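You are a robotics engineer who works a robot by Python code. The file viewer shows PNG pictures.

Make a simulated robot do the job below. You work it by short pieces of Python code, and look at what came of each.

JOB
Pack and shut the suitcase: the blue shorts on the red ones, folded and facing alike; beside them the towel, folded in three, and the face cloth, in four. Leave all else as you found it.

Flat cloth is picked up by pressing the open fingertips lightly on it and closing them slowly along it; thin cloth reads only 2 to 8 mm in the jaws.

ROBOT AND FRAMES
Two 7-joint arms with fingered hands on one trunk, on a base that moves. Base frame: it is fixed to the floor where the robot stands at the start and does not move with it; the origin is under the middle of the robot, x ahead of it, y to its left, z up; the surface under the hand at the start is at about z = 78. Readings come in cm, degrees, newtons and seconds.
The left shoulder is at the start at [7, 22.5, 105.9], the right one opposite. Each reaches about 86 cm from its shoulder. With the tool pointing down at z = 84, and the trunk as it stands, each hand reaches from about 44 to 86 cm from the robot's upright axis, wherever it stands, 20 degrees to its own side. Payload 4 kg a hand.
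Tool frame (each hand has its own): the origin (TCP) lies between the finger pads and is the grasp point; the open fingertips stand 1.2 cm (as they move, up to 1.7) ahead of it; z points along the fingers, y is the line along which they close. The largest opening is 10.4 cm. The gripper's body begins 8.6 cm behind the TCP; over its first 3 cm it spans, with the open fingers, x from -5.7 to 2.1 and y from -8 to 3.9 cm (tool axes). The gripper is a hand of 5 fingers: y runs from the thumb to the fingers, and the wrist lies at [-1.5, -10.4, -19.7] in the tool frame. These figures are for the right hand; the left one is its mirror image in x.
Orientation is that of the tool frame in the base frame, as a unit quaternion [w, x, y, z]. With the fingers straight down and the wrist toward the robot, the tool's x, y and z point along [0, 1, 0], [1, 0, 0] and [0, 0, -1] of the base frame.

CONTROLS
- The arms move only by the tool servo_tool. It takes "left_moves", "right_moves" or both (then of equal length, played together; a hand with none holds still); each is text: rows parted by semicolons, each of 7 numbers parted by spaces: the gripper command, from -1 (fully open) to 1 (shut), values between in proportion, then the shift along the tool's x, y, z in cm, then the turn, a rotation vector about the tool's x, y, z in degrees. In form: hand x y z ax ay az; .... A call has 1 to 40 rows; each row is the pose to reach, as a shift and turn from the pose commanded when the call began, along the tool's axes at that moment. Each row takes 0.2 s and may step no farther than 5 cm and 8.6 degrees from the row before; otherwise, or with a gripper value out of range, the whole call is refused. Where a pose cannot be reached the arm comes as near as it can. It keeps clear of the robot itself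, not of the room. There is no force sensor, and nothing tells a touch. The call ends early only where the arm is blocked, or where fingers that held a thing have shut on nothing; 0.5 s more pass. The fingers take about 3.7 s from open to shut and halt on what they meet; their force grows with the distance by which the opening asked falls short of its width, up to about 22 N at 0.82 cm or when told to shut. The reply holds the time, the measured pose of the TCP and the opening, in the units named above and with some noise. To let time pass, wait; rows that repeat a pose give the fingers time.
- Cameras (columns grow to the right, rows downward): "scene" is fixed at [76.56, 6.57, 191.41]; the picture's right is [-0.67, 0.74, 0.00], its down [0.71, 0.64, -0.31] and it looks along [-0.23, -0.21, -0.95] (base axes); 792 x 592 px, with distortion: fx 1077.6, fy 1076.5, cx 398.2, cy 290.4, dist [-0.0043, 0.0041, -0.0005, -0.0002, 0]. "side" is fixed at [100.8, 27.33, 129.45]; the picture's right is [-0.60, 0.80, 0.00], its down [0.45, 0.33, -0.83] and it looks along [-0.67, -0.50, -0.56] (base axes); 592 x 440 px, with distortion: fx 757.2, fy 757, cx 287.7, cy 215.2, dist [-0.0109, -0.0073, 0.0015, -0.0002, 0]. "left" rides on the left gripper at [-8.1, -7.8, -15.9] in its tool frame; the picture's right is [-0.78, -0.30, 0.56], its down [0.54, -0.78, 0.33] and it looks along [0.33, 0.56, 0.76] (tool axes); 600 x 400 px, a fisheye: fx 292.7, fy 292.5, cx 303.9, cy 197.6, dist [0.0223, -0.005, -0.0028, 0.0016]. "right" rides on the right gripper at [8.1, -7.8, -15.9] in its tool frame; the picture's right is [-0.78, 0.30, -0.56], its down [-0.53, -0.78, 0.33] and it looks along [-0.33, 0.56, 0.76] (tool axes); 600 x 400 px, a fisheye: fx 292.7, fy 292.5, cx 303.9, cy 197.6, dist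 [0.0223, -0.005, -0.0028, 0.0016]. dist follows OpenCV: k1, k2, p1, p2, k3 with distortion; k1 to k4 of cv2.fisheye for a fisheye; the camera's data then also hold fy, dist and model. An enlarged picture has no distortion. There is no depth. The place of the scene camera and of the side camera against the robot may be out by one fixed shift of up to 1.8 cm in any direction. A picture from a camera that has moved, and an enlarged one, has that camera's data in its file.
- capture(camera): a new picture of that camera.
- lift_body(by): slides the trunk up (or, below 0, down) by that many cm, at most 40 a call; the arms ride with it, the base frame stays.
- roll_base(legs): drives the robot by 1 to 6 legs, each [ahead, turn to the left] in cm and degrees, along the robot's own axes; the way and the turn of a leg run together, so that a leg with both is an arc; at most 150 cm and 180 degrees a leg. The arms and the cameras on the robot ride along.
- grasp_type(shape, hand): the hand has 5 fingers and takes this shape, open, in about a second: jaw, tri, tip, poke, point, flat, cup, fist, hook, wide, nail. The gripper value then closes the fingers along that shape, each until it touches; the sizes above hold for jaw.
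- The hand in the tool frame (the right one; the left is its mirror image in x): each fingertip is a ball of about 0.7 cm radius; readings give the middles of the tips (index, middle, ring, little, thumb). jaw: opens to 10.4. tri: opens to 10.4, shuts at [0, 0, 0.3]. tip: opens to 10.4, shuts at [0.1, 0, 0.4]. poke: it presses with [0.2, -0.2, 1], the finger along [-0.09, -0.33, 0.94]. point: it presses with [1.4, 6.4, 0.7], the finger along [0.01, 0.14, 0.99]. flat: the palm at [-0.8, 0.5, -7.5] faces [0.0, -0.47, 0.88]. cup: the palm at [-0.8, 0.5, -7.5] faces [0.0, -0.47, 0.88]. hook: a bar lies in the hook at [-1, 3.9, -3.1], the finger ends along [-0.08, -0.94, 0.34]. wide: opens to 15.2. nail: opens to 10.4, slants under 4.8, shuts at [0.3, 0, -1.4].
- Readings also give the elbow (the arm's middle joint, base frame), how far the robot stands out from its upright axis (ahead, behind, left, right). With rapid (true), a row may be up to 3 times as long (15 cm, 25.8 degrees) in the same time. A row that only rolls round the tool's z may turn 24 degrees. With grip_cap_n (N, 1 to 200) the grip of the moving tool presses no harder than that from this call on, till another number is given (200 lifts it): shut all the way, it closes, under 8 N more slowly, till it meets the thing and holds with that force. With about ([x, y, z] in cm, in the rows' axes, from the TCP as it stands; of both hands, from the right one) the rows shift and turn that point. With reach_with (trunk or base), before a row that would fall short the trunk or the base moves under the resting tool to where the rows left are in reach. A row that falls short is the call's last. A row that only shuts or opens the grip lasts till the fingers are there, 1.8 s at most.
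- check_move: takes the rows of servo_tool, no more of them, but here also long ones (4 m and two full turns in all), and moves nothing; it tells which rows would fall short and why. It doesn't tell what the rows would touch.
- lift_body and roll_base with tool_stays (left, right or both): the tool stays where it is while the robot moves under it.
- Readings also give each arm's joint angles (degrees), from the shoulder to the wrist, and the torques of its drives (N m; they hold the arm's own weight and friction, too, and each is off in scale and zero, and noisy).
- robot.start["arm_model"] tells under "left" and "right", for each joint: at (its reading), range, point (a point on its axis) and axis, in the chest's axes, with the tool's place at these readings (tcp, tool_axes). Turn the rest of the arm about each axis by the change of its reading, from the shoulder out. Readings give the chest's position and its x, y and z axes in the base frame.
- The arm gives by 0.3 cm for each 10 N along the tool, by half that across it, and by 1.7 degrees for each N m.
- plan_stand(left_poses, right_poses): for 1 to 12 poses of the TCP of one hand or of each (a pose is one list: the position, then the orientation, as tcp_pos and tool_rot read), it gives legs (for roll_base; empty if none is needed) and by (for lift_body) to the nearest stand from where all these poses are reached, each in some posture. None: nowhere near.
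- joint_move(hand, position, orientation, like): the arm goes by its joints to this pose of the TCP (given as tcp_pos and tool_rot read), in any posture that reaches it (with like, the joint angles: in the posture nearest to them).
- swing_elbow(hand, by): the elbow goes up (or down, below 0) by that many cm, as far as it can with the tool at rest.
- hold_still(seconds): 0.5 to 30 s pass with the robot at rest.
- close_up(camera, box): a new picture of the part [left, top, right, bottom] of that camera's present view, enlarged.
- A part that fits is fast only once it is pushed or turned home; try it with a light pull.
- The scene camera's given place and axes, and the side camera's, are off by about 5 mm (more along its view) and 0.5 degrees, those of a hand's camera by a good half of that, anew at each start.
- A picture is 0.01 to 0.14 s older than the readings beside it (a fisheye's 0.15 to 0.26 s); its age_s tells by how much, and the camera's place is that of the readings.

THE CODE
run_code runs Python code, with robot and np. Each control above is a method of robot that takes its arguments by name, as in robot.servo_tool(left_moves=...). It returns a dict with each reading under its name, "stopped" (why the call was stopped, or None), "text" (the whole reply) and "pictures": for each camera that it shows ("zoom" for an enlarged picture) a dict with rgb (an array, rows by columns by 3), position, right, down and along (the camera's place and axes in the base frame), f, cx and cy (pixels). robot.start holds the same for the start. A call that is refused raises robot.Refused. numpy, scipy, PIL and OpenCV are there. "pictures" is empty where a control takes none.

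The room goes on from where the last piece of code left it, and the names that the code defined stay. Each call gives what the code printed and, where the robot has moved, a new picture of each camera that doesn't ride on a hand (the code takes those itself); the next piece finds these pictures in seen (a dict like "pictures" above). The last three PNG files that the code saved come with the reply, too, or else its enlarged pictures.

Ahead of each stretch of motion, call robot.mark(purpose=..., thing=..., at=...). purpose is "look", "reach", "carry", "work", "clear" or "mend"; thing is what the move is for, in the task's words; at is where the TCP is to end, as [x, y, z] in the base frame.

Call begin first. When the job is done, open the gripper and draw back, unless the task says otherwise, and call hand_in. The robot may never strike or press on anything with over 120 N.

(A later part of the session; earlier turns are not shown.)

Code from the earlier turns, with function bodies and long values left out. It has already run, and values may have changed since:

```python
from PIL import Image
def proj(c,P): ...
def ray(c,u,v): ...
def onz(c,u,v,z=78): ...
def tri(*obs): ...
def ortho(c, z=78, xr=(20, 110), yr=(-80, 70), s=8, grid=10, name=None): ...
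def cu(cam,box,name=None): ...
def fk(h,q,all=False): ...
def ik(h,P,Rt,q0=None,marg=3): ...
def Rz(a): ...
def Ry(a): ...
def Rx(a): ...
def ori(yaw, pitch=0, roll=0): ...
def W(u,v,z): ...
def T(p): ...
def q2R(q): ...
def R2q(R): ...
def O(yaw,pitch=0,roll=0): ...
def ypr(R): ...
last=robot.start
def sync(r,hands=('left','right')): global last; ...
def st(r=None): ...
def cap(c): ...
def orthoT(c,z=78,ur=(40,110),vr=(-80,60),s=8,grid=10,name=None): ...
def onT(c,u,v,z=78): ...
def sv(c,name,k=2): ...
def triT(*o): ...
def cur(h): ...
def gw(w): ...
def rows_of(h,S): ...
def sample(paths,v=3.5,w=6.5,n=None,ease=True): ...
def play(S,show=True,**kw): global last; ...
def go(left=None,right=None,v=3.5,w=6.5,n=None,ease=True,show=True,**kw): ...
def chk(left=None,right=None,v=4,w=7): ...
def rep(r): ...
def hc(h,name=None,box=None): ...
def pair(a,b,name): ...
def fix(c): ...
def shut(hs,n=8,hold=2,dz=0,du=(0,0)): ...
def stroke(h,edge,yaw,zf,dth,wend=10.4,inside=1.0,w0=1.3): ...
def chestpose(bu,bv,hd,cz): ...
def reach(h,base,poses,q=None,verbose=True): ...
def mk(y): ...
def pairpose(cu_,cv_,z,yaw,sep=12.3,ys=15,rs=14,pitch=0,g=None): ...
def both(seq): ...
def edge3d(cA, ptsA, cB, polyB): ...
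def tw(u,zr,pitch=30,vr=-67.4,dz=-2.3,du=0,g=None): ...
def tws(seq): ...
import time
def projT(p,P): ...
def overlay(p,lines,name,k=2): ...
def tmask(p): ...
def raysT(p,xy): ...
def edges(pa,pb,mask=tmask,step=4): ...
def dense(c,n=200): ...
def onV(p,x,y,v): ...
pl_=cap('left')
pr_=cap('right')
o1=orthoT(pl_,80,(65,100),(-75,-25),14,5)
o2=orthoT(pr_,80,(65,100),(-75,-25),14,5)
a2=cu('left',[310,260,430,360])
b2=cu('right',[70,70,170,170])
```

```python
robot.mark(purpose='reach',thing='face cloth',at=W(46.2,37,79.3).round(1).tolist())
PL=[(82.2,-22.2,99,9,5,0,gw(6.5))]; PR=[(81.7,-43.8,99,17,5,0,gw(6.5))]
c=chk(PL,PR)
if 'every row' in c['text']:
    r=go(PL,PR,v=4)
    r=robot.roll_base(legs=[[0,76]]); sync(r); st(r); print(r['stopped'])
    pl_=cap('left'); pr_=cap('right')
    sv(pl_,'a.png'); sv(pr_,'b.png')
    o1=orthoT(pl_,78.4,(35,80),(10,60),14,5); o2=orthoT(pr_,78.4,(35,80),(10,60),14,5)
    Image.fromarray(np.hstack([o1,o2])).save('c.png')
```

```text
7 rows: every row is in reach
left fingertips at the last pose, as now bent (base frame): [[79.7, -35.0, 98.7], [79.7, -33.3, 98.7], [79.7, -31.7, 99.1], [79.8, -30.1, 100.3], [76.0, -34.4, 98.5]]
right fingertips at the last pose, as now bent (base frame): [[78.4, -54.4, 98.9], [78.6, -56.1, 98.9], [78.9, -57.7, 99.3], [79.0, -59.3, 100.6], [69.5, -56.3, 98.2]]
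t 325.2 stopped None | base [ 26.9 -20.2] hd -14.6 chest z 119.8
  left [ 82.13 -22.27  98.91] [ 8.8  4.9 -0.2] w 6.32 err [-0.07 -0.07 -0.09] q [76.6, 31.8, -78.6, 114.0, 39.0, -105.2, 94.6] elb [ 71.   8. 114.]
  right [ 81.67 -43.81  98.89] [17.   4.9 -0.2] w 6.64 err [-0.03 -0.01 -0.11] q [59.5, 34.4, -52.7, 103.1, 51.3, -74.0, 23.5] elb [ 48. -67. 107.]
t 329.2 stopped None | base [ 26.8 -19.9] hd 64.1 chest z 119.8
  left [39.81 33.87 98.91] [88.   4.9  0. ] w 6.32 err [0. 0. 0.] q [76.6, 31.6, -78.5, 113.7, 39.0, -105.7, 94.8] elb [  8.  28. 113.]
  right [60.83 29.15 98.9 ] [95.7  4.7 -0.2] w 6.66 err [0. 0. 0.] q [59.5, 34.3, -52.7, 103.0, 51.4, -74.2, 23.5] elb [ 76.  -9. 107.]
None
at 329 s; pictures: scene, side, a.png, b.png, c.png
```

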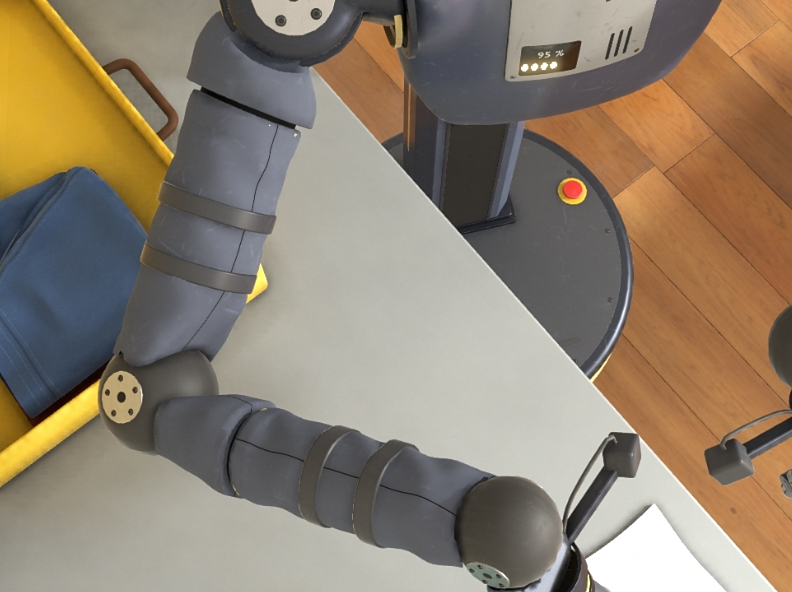

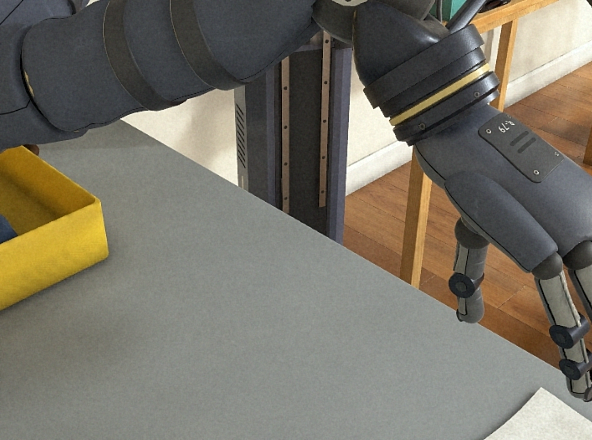

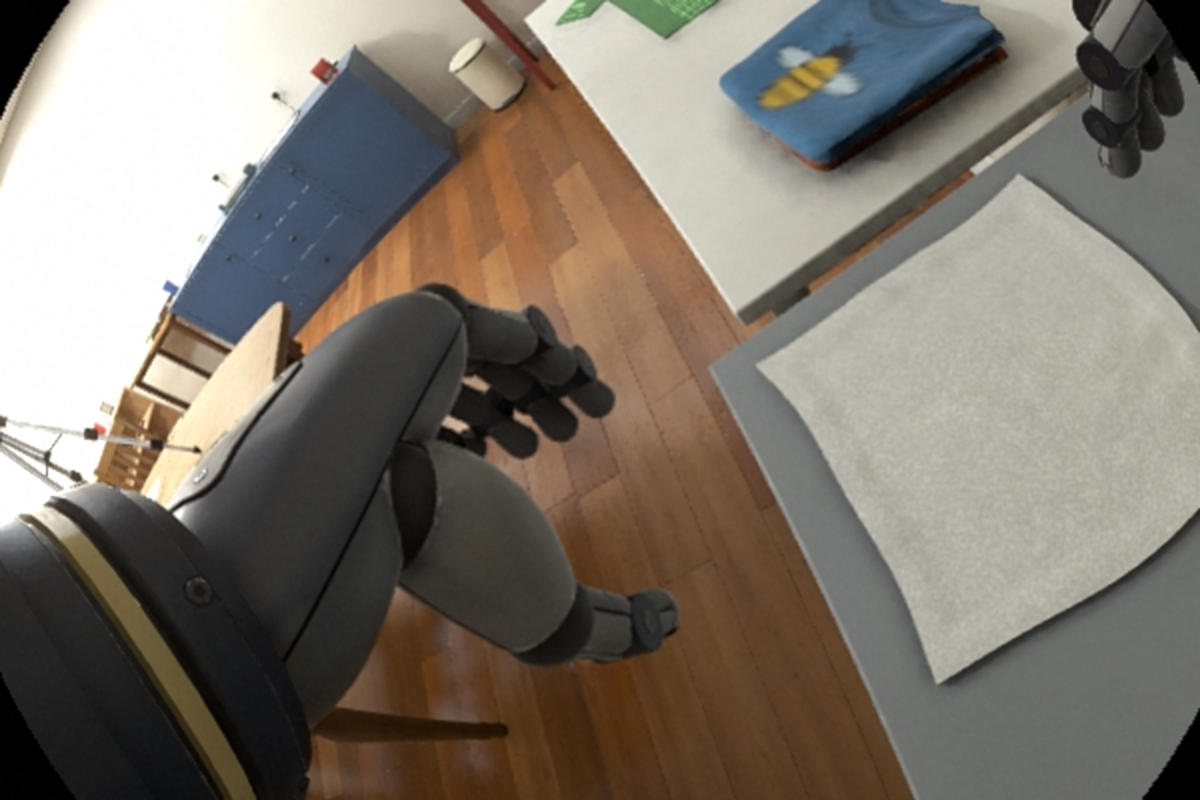

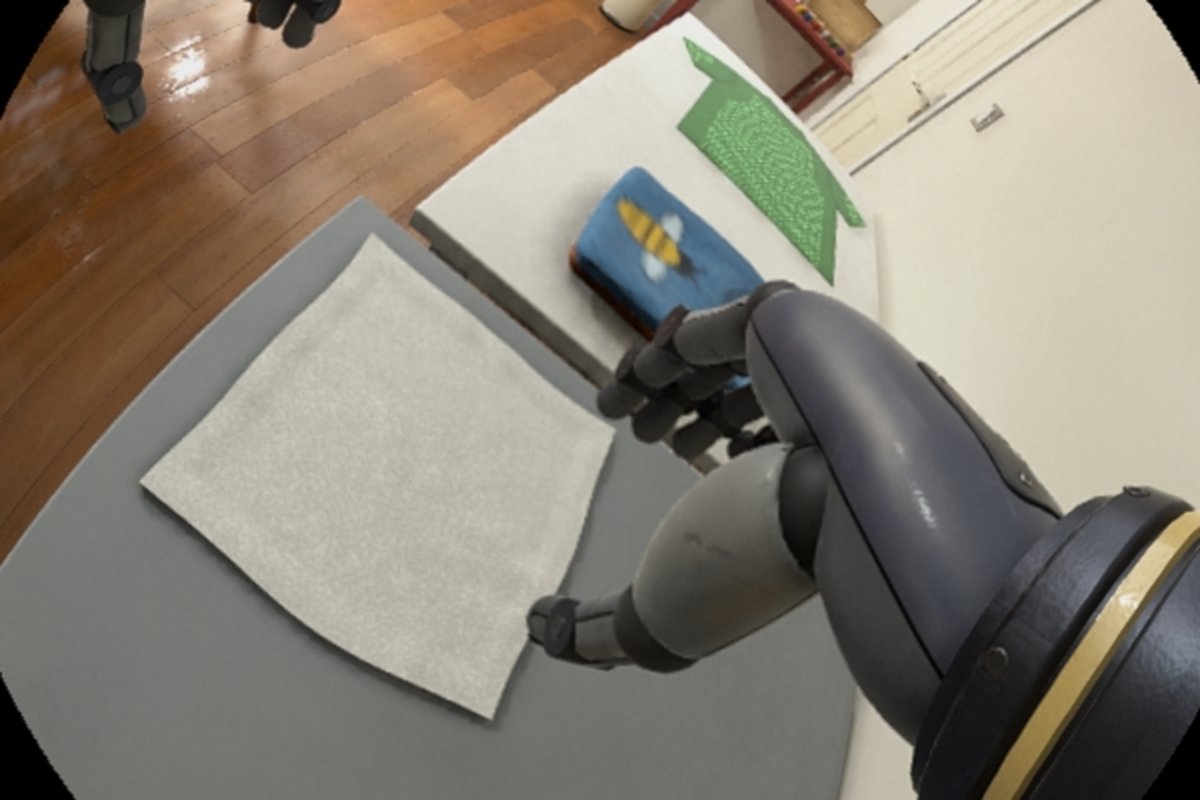

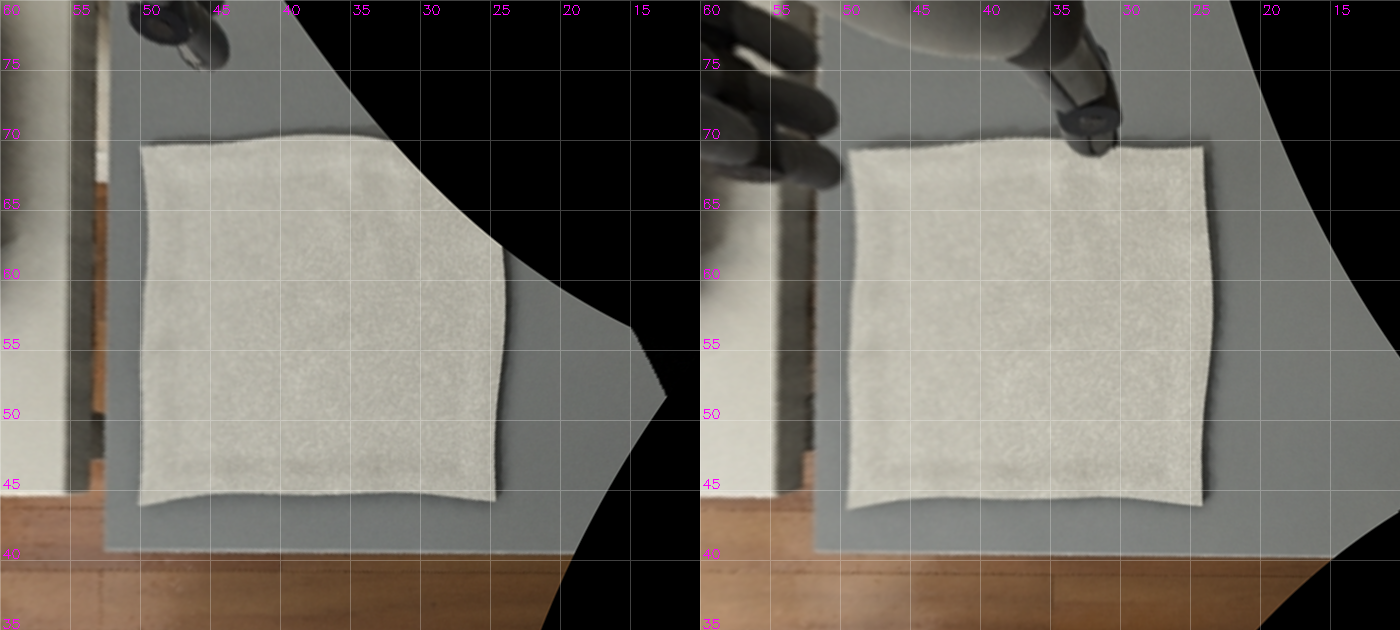

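```python
PL=[(46.6,36.9,85,84,0,0,gw(6.0)),(46.8,37.0,81,84,0,0,gw(6.0))]
PR=[(67.6,36.6,85,96,0,0,gw(6.0)),(67.9,36.8,81,96,0,0,gw(6.0))]
c=chk(PL+[(46.8,37,79.3)],PR+[(67.9,36.8,79.3)])
if 'every row' in c['text']:
    r=go(PL,PR,v=3.5,show=False)
    r=go([(46.8,37.0,79.3)],[(67.9,36.8,79.3)],v=0.8)
    robot.mark(purpose='work',thing='face cloth',at=W(46.8,37,79.3).round(1).tolist())
    r=shut(['left','right'],n=10,hold=2)
    pl_=cap('left'); pr_=cap('right')
    sv(pl_,'a.png'); sv(pr_,'b.png')
    o1=orthoT(pl_,78.4,(35,80),(10,60),14,5); o2=orthoT(pr_,78.4,(35,80),(10,60),14,5)
    Image.fromarray(np.hstack([o1,o2])).save('c.png')
```

```text
6 rows: every row is in reach
left fingertips at the last pose, as now bent (base frame): [[53.5, 33.0, 78.9], [51.8, 33.5, 78.9], [50.3, 34.0, 79.3], [48.9, 34.6, 80.5], [50.8, 25.6, 79.0]]
right fingertips at the last pose, as now bent (base frame): [[72.3, 30.0, 78.9], [74.0, 30.0, 78.9], [75.6, 30.0, 79.3], [77.2, 30.0, 80.6], [72.5, 22.0, 79.0]]
t 332.4 stopped None | base [ 26.8 -19.9] hd 64.1 chest z 119.75
  left [46.88 36.97 79.48] [84. -0.  0.] w 6.0 err [ 0.08 -0.03  0.18] q [62.6, 19.1, -87.5, 82.6, 27.5, -79.2, 91.7] elb [ 14.  25. 105.]
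  right [67.92 36.82 79.44] [95.9  0.2  0.2] w 6.16 err [0.02 0.02 0.14] q [53.7, 20.4, -55.9, 58.0, 54.6, -49.8, -4.6] elb [ 70.  -4. 102.]
t 336.3 stopped None | base [ 26.8 -19.9] hd 64.1 chest z 119.74
  left [46.85 36.96 79.45] [83.9 -0.1 -0.1] w 1.12 err [ 0.05 -0.04  0.15] q [62.6, 19.1, -87.5, 82.6, 27.5, -79.1, 91.7] elb [ 14.  25. 105.]
  right [67.9  36.79 79.51] [95.9  0.3  0.2] w 1.0 err [-0.   -0.01  0.21] q [53.7, 20.5, -55.8, 58.3, 54.6, -49.8, -4.5] elb [ 70.  -4. 102.]
at 336 s; pictures: scene, side, a.png, b.png, c.png
```

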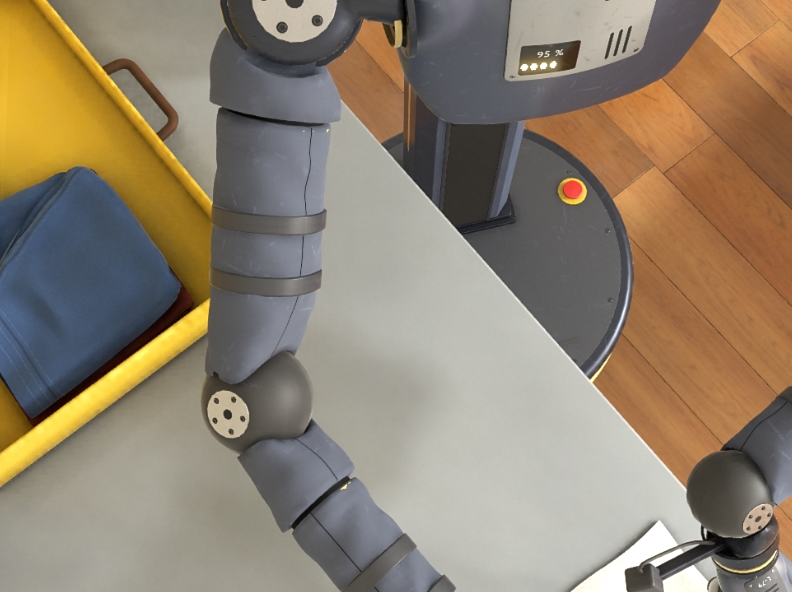

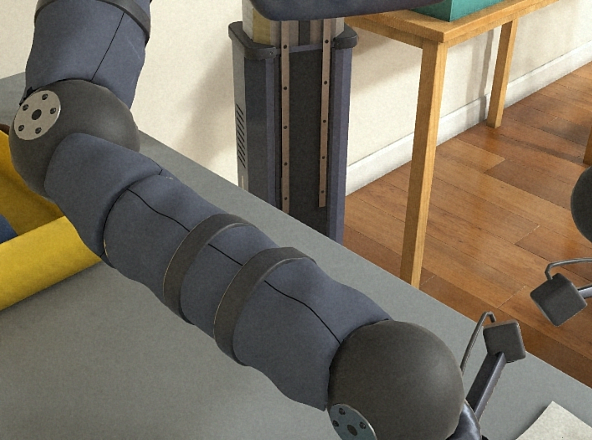

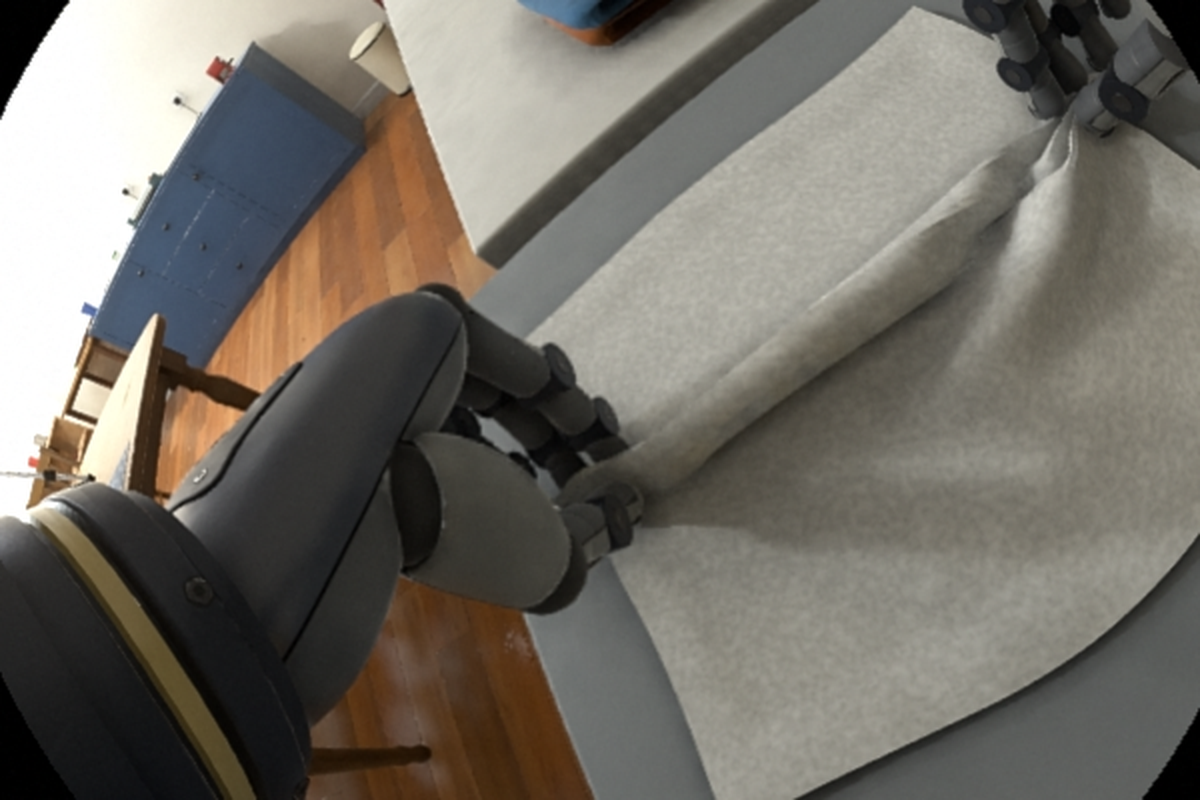

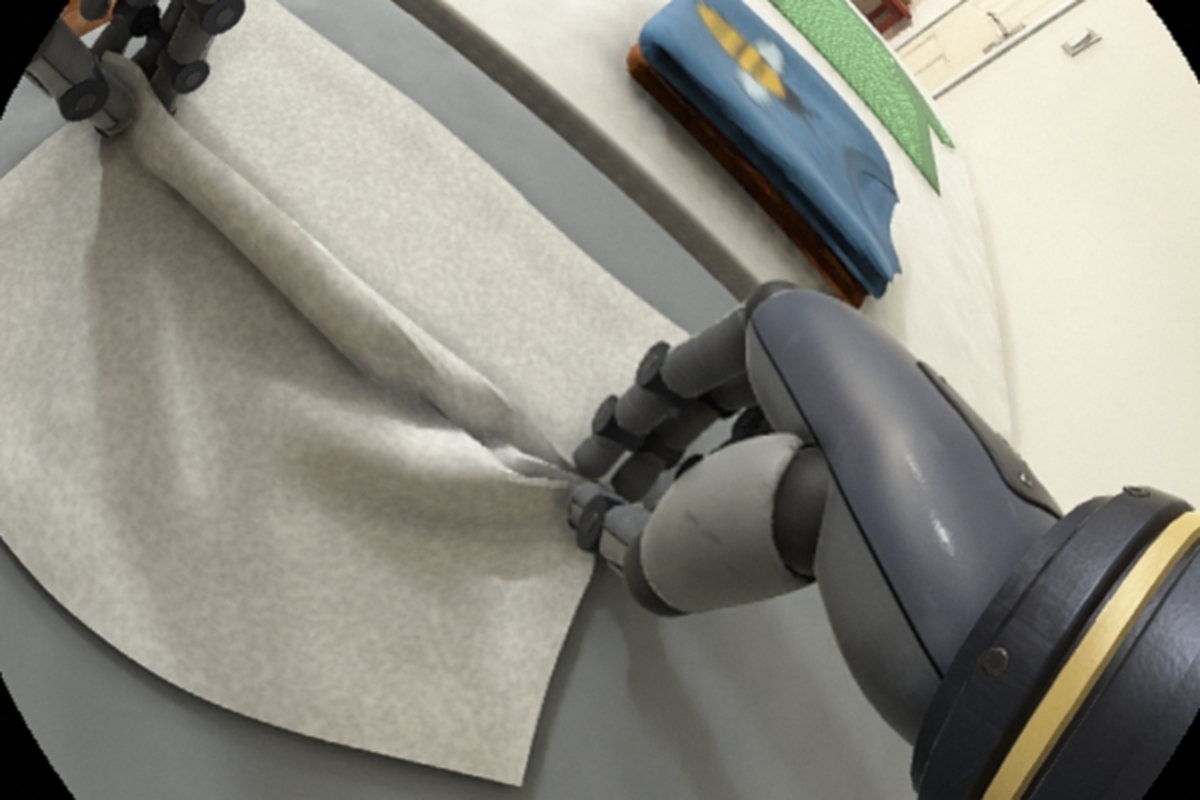

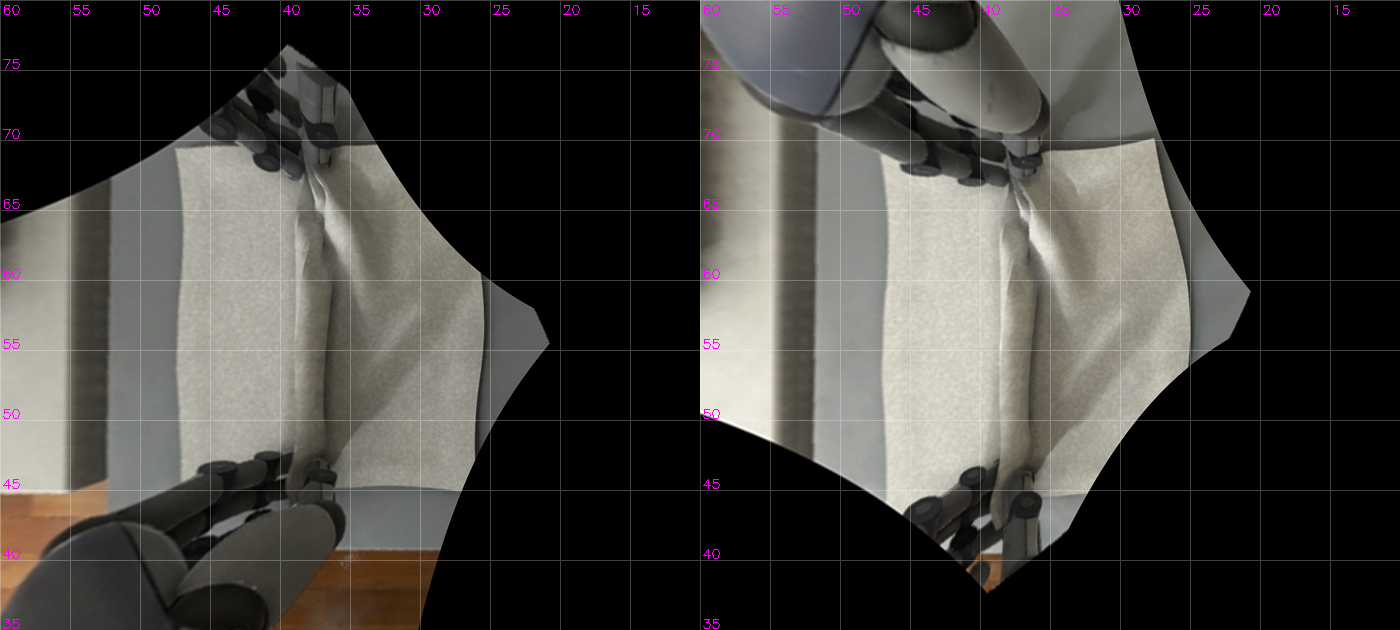

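```python
robot.mark(purpose='work',thing='face cloth',at=W(46.8,38,91.5).round(1).tolist())
PL=[(46.8,37.0,84,84,4,0),(46.7,38.0,91.3,84,20,0)]
PR=[(67.9,36.8,84,96,4,0),(68.0,38.0,91.3,96,20,0)]
r=go(PL,PR,v=2.0)
time.sleep(0.4)
pl_=cap('left'); pr_=cap('right')
sv(pl_,'a.png'); sv(pr_,'b.png')
```

```text
t 338.3 stopped None | base [ 26.8 -19.9] hd 64.1 chest z 119.8
  left [46.78 37.93 91.32] [83.8 19.8  0. ] w 0.62 err [ 0.08 -0.07  0.02] q [70.8, 21.7, -90.5, 99.0, 14.9, -94.1, 98.1] elb [ 13.  27. 110.]
  right [68.03 37.95 91.26] [96.1 20.  -0. ] w 0.56 err [ 0.03 -0.05 -0.04] q [51.3, 30.7, -50.1, 79.9, 51.1, -42.0, 3.9] elb [ 74.  -9. 103.]
at 340 s; pictures: scene, side, a.png, b.png
```

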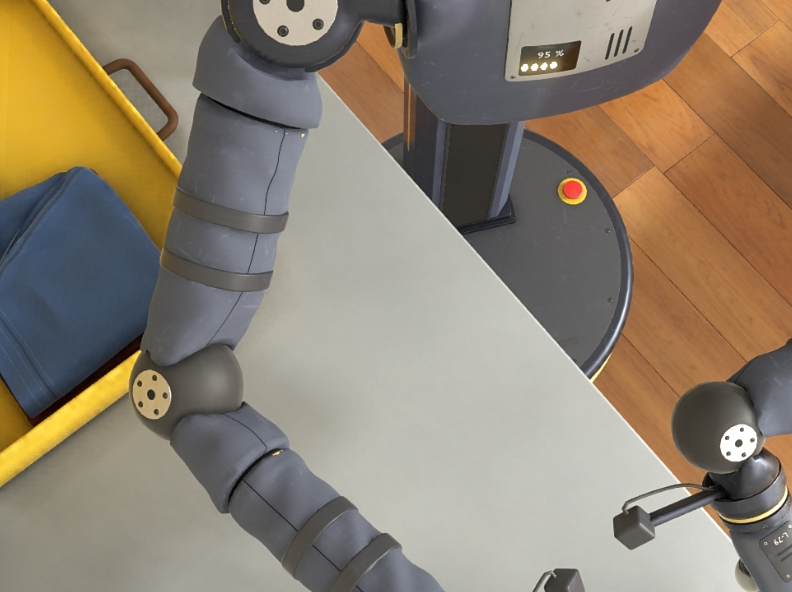

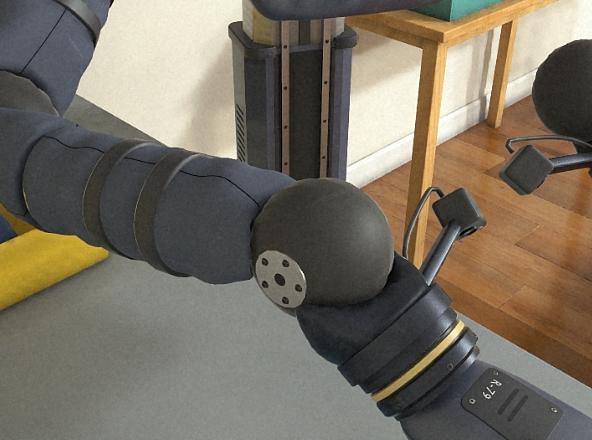

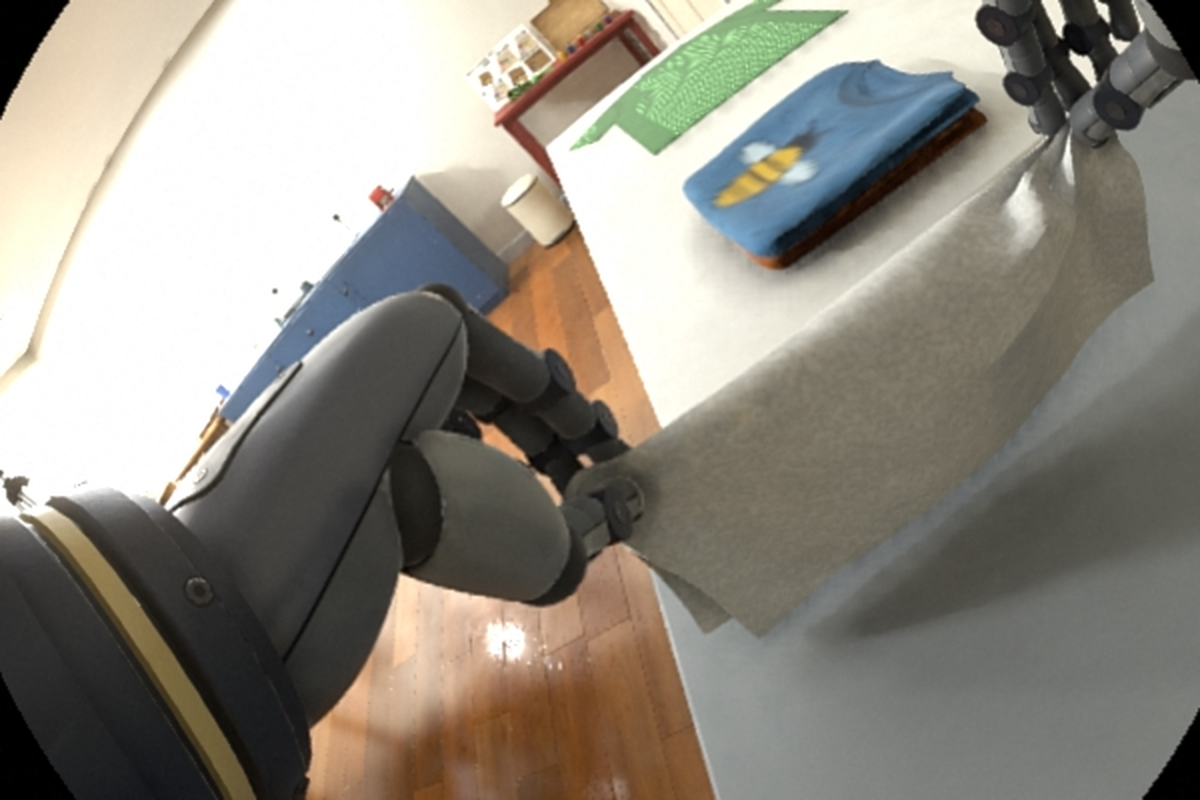

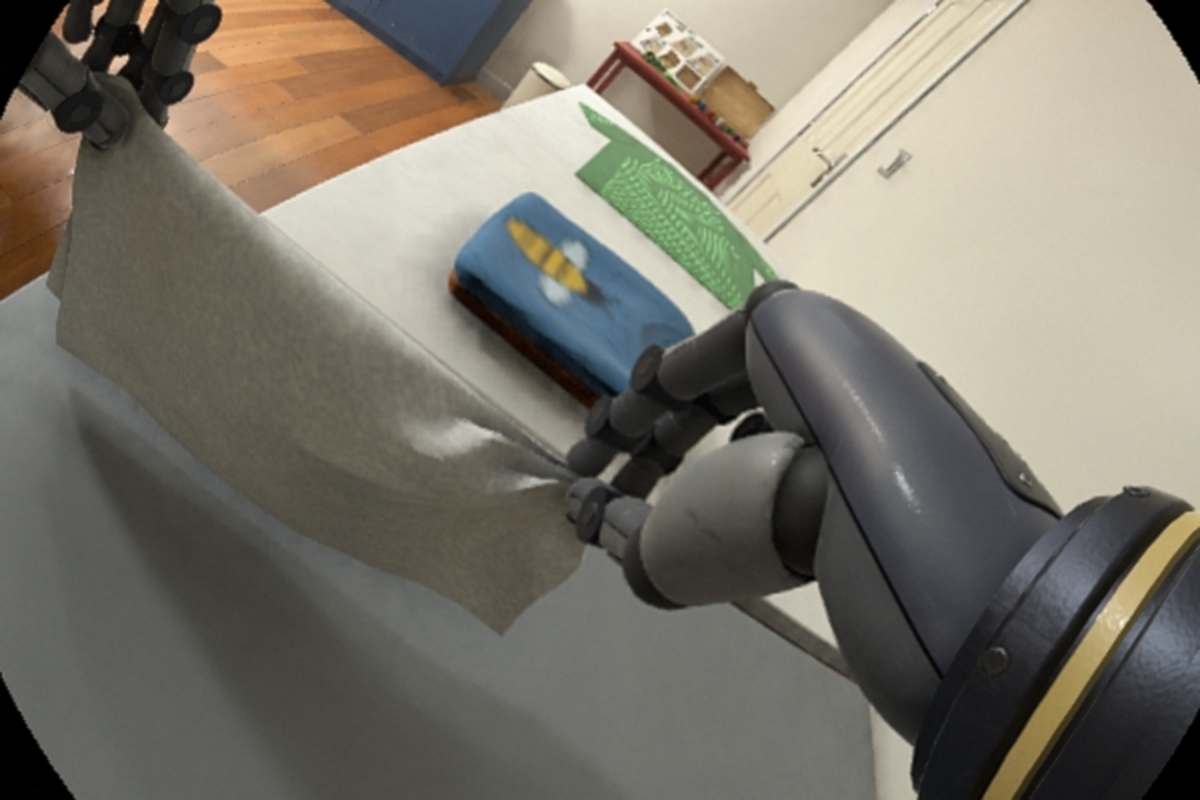

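```python
for A,B in [((760,637),(57,343)),((1153,280),(502,636)),((705,632),(46,285))]:
    print(triT((pl_,A[0]/2,A[1]/2),(pr_,B[0]/2,B[1]/2)))
print([onT(pl_,x/2,y/2,79).round(1).tolist() for x,y in [(840,570),(920,515),(1000,450),(1090,340)]])
print([onT(pr_,x/2,y/2,79).round(1).tolist() for x,y in [(125,390),(200,460),(290,525),(410,578)]])
```

```text
(array([46.26, 36.42, 80.75]), array([0.27, 0.27]))
(array([70.07, 37.38, 82.25]), array([0.21, 0.21]))
(array([44.72, 36.9 , 82.81]), array([0.26, 0.26]))
[[50.5, 38.4, 79.0], [55.0, 38.4, 79.0], [59.9, 38.5, 79.0], [67.4, 39.8, 79.0]]
[[49.6, 37.8, 79.0], [54.7, 37.6, 79.0], [59.8, 37.8, 79.0], [65.9, 39.2, 79.0]]
at 340 s; pictures: none, as the robot has not moved
```

```python
seq=[(37,89.4,28),(33.5,87.2,33),(29.5,84.0,36),(26.3,81.7,38),(24.5,81.0,38)]
PL=[(46.7,v,z,84,p,0) for v,z,p in seq]; PR=[(68.0,v,z,96,p,0) for v,z,p in seq]
c=chk(PL,PR,v=1.5)
if 'every row' in c['text']:
    robot.mark(purpose='work',thing='face cloth',at=W(46.7,24.5,81).round(1).tolist())
    r=go(PL,PR,v=1.5)
    pl_=cap('left'); pr_=cap('right')
    sv(pl_,'a.png'); sv(pr_,'b.png')
```

```text
12 rows: every row is in reach
left fingertips at the last pose, as now bent (base frame): [[50.8, 18.2, 81.4], [49.1, 18.5, 81.4], [47.3, 18.2, 81.3], [45.7, 18.0, 82.4], [50.1, 16.9, 80.9]]
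right fingertips at the last pose, as now bent (base frame): [[70.2, 15.3, 81.5], [72.1, 15.0, 81.4], [73.7, 14.1, 81.3], [75.1, 13.4, 82.5], [70.7, 13.7, 80.9]]
t 343.0 stopped None | base [ 26.8 -19.9] hd 64.1 chest z 119.8
  left [46.75 24.42 81.09] [84.  37.9 -0.3] w 0.62 err [ 0.05 -0.08  0.09] q [48.3, 9.6, -102.9, 97.0, -22.8, -111.8, 109.1] elb [17. 19. 98.]
  right [68.03 24.46 80.97] [96.  38.  -0.1] w 0.38 err [ 0.03 -0.04 -0.03] q [15.3, 44.3, -39.9, 95.4, 39.7, -5.6, 4.3] elb [ 73. -26.  97.]
at 343 s; pictures: scene, side, a.png, b.png
```

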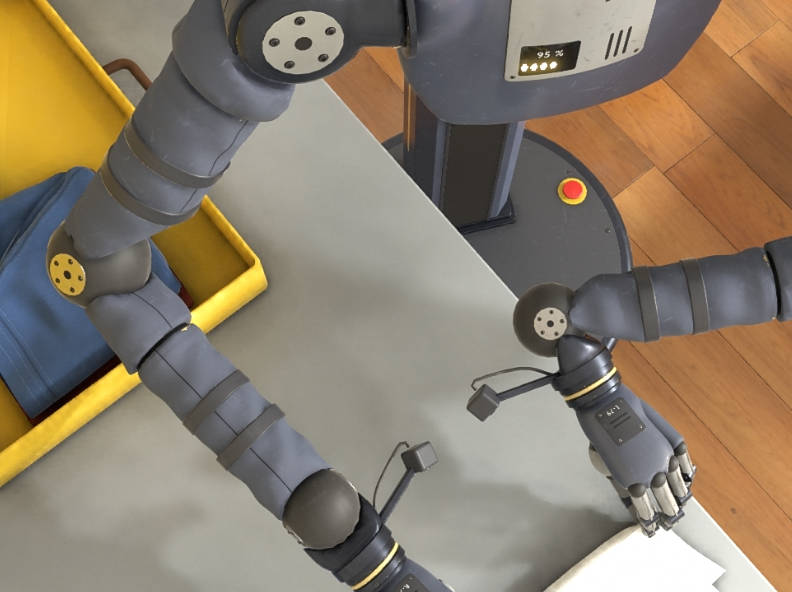

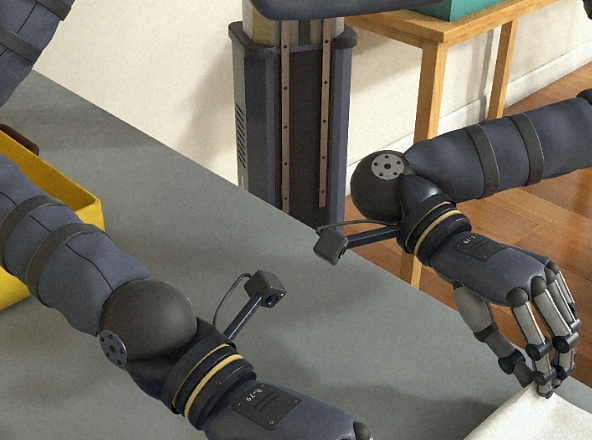

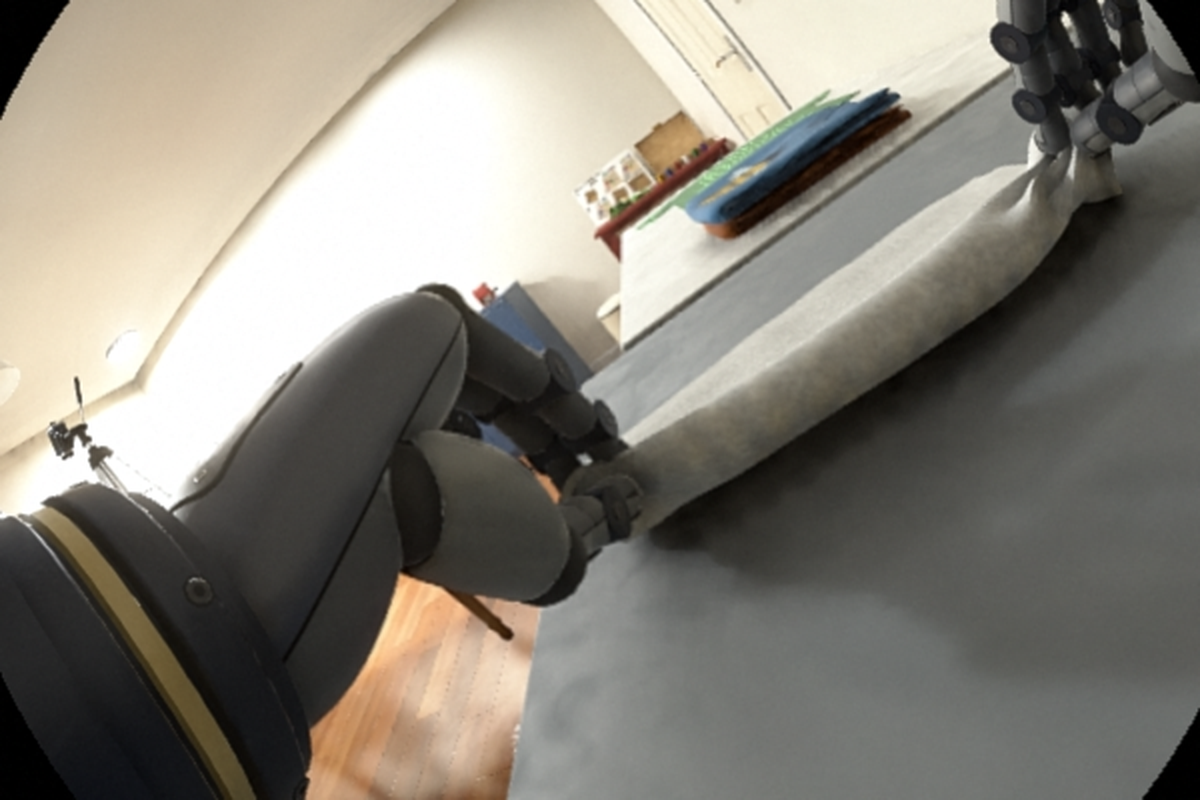

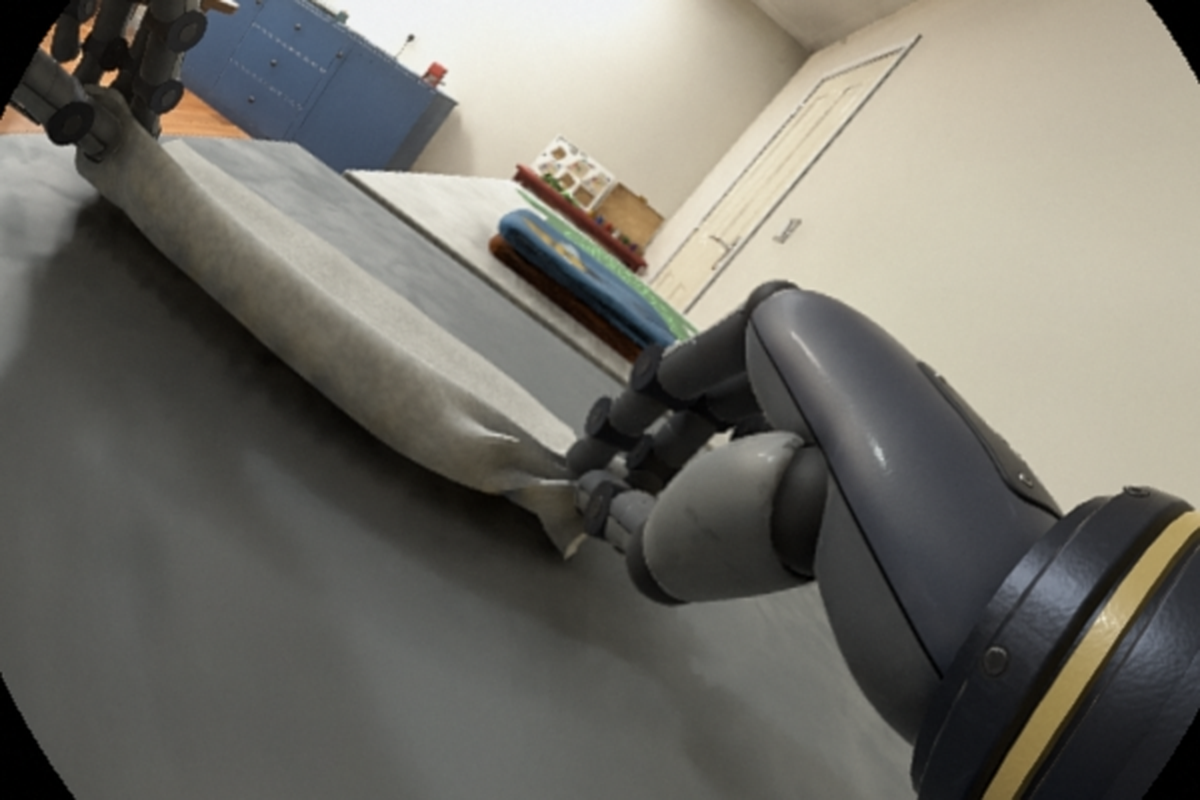

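```python
PL=[(46.7,24.0,81.3,84,37,0,gw(3.2)),(46.7,21.5,83.8,82,30,0,gw(4)),(50,24,91,45,12,0,gw(6)),(56.5,28.5,90,0,0,0,gw(7))]
PR=[(68.0,24.0,81.3,96,37,0,gw(3.2)),(68.0,21.5,83.8,96,30,0,gw(4)),(73,19,93,104,18,0,gw(4)),(77,20,100,110,8,0,gw(4))]
c=chk(PL,PR,v=2.5)
if 'every row' in c['text']:
    robot.mark(purpose='clear',thing='face cloth',at=W(46.7,21.5,83.8).round(1).tolist())
    S=sample({'left':PL,'right':PR},2.5,6.5)
    k=int(np.argmax(S['left'][:,2]>84.5))
    r=play({h:s[:k] for h,s in S.items()},show=False)
    robot.mark(purpose='reach',thing='face cloth',at=W(57,28.5,79.6).round(1).tolist())
    r=play({h:s[k:] for h,s in S.items()})
    pl_=cap('left'); pr_=cap('right')
    sv(pl_,'a.png'); sv(pr_,'b.png')
    o1=orthoT(pl_,79,(35,80),(10,50),14,5); o2=orthoT(pr_,79,(35,80),(10,50),14,5)
    Image.fromarray(np.hstack([o1,o2])).save('c.png')
```

```text
20 rows: every row is in reach
left fingertips at the last pose, as now bent (base frame): [[61.3, 18.8, 89.5], [61.4, 20.5, 89.6], [61.1, 22.2, 90.0], [61.5, 23.6, 91.2], [59.9, 19.3, 90.0]]
right fingertips at the last pose, as now bent (base frame): [[78.1, 9.3, 99.7], [80.1, 8.6, 100.0], [81.7, 9.0, 100.1], [83.2, 9.4, 101.3], [79.0, 8.2, 100.2]]
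t 349.2 stopped None | base [ 26.8 -19.9] hd 64.1 chest z 119.76
  left [56.57 28.37 90.09] [-0.2  0.2  0. ] w 7.2 err [ 0.07 -0.13  0.09] q [65.4, 16.9, -71.6, 82.5, 68.0, -59.8, -4.7] elb [ 15.  26. 107.]
  right [77.01 19.94 99.98] [109.8   8.2   0.2] w 4.06 err [ 0.01 -0.06 -0.02] q [51.5, 58.6, -40.0, 96.5, 87.2, -64.3, -20.3] elb [ 81. -22. 110.]
at 349 s; pictures: scene, side, a.png, b.png, c.png
```

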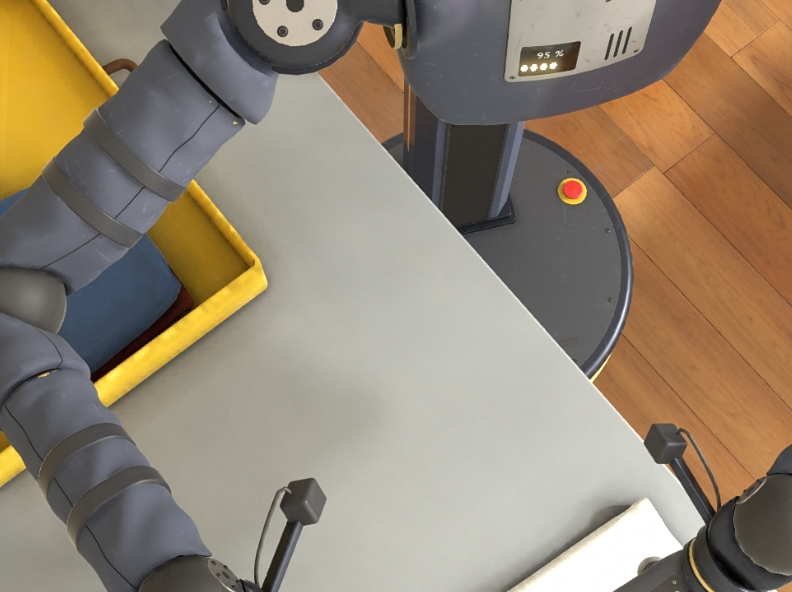

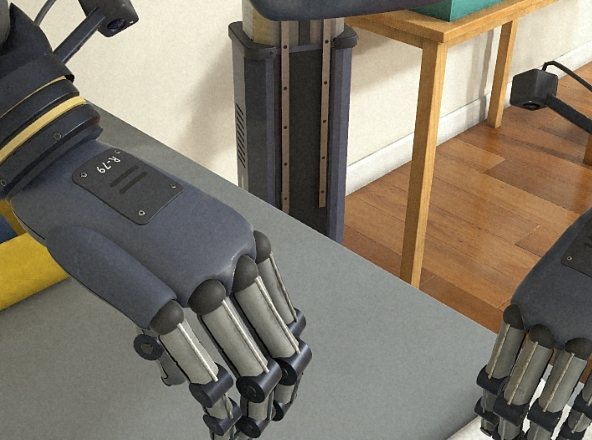

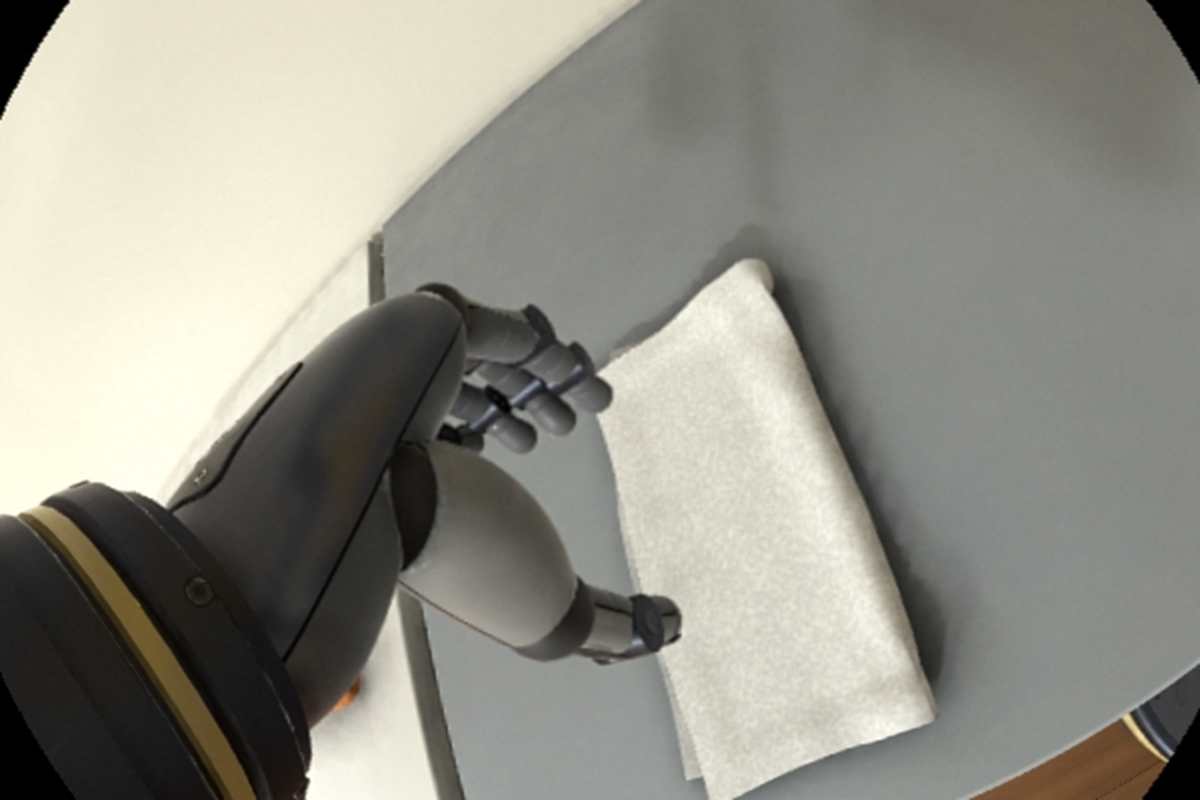

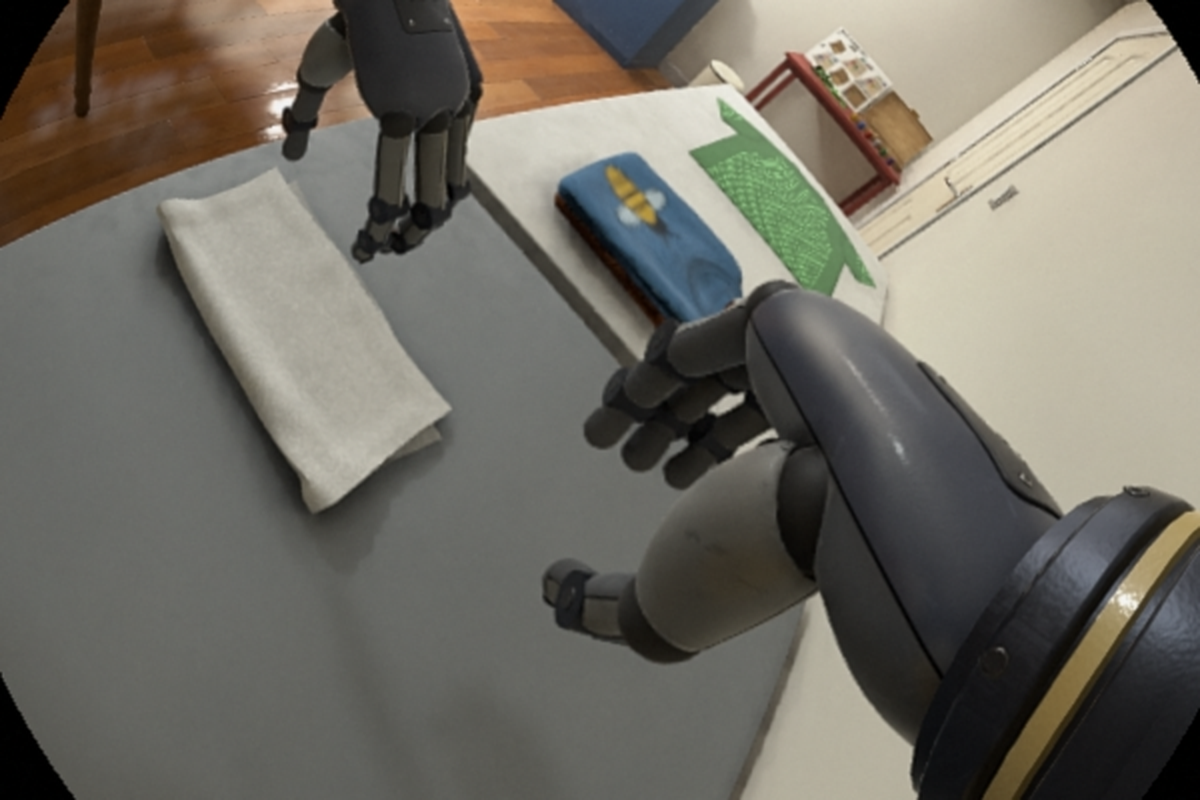

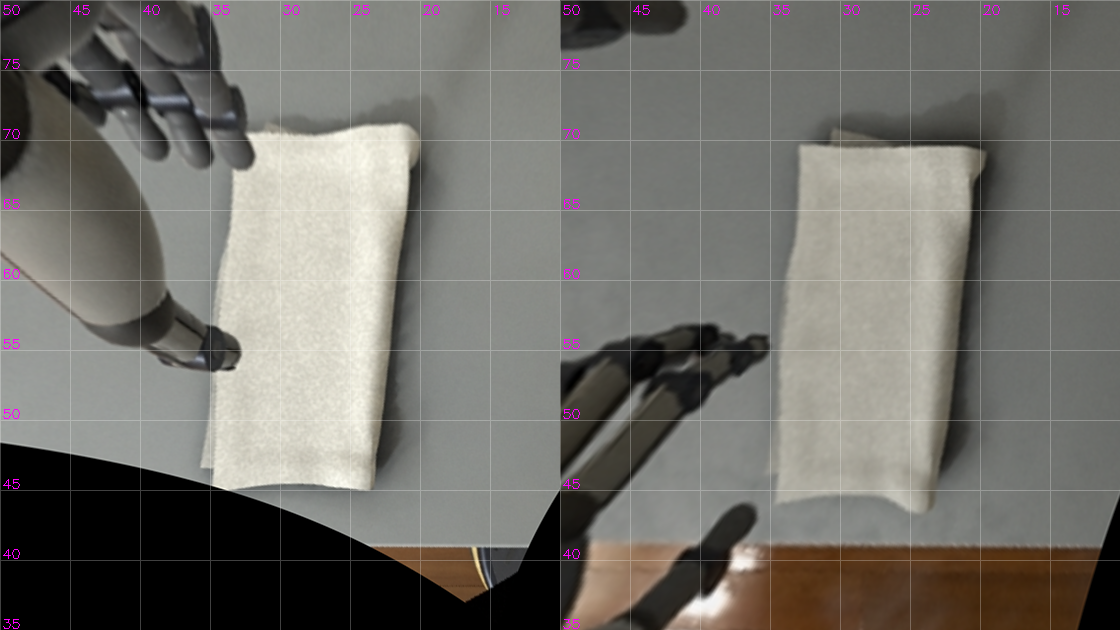

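```python
r=go([(57.6,27.7,82.5,-4,0,0,gw(7.4)),(57.6,27.7,79.55,-4,0,0,gw(7.4))],None,v=1.8)
robot.mark(purpose='work',thing='face cloth',at=W(57.6,27.7,79.55).round(1).tolist())
r=shut(['left'],n=12,hold=2)
pl_=cap('left'); pr_=cap('right')
sv(pl_,'a.png'); b2=cu('right',[50,50,260,280]); sv(b2,'b.png',1.5)
o1=orthoT(pl_,79,(35,80),(10,50),14,5); o2=orthoT(pr_,79,(35,80),(10,50),14,5)
Image.fromarray(np.hstack([o1,o2])).save('c.png')
```

```text
t 351.3 stopped None | base [ 26.8 -19.9] hd 64.1 chest z 119.85
  left [57.66 27.62 79.78] [-4.1  0.2 -0.1] w 7.36 err [ 0.06 -0.08  0.23] q [57.6, 12.1, -75.0, 70.2, 68.3, -49.9, -17.3] elb [ 17.  23. 103.]
  right [ 76.98  19.91 100.01] [1.098e+02 8.200e+00 1.000e-01] w 4.06 err [-0.02 -0.09  0.01] q [51.3, 58.7, -40.0, 96.5, 87.1, -64.1, -20.3] elb [ 81. -22. 110.]
t 355.2 stopped None | base [ 26.8 -19.9] hd 64.1 chest z 119.84
  left [57.68 27.58 79.77] [-4.1  0.2 -0.1] w 1.52 err [ 0.08 -0.12  0.22] q [57.6, 12.1, -74.9, 70.3, 68.4, -49.9, -17.3] elb [ 17.  23. 103.]
  right [77.02 19.9  99.99] [1.098e+02 8.200e+00 1.000e-01] w 4.06 err [ 0.02 -0.1  -0.01] q [51.3, 58.6, -40.0, 96.5, 87.1, -64.1, -20.3] elb [ 81. -22. 110.]
at 355 s; pictures: scene, side, a.png, b.png, c.png
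```

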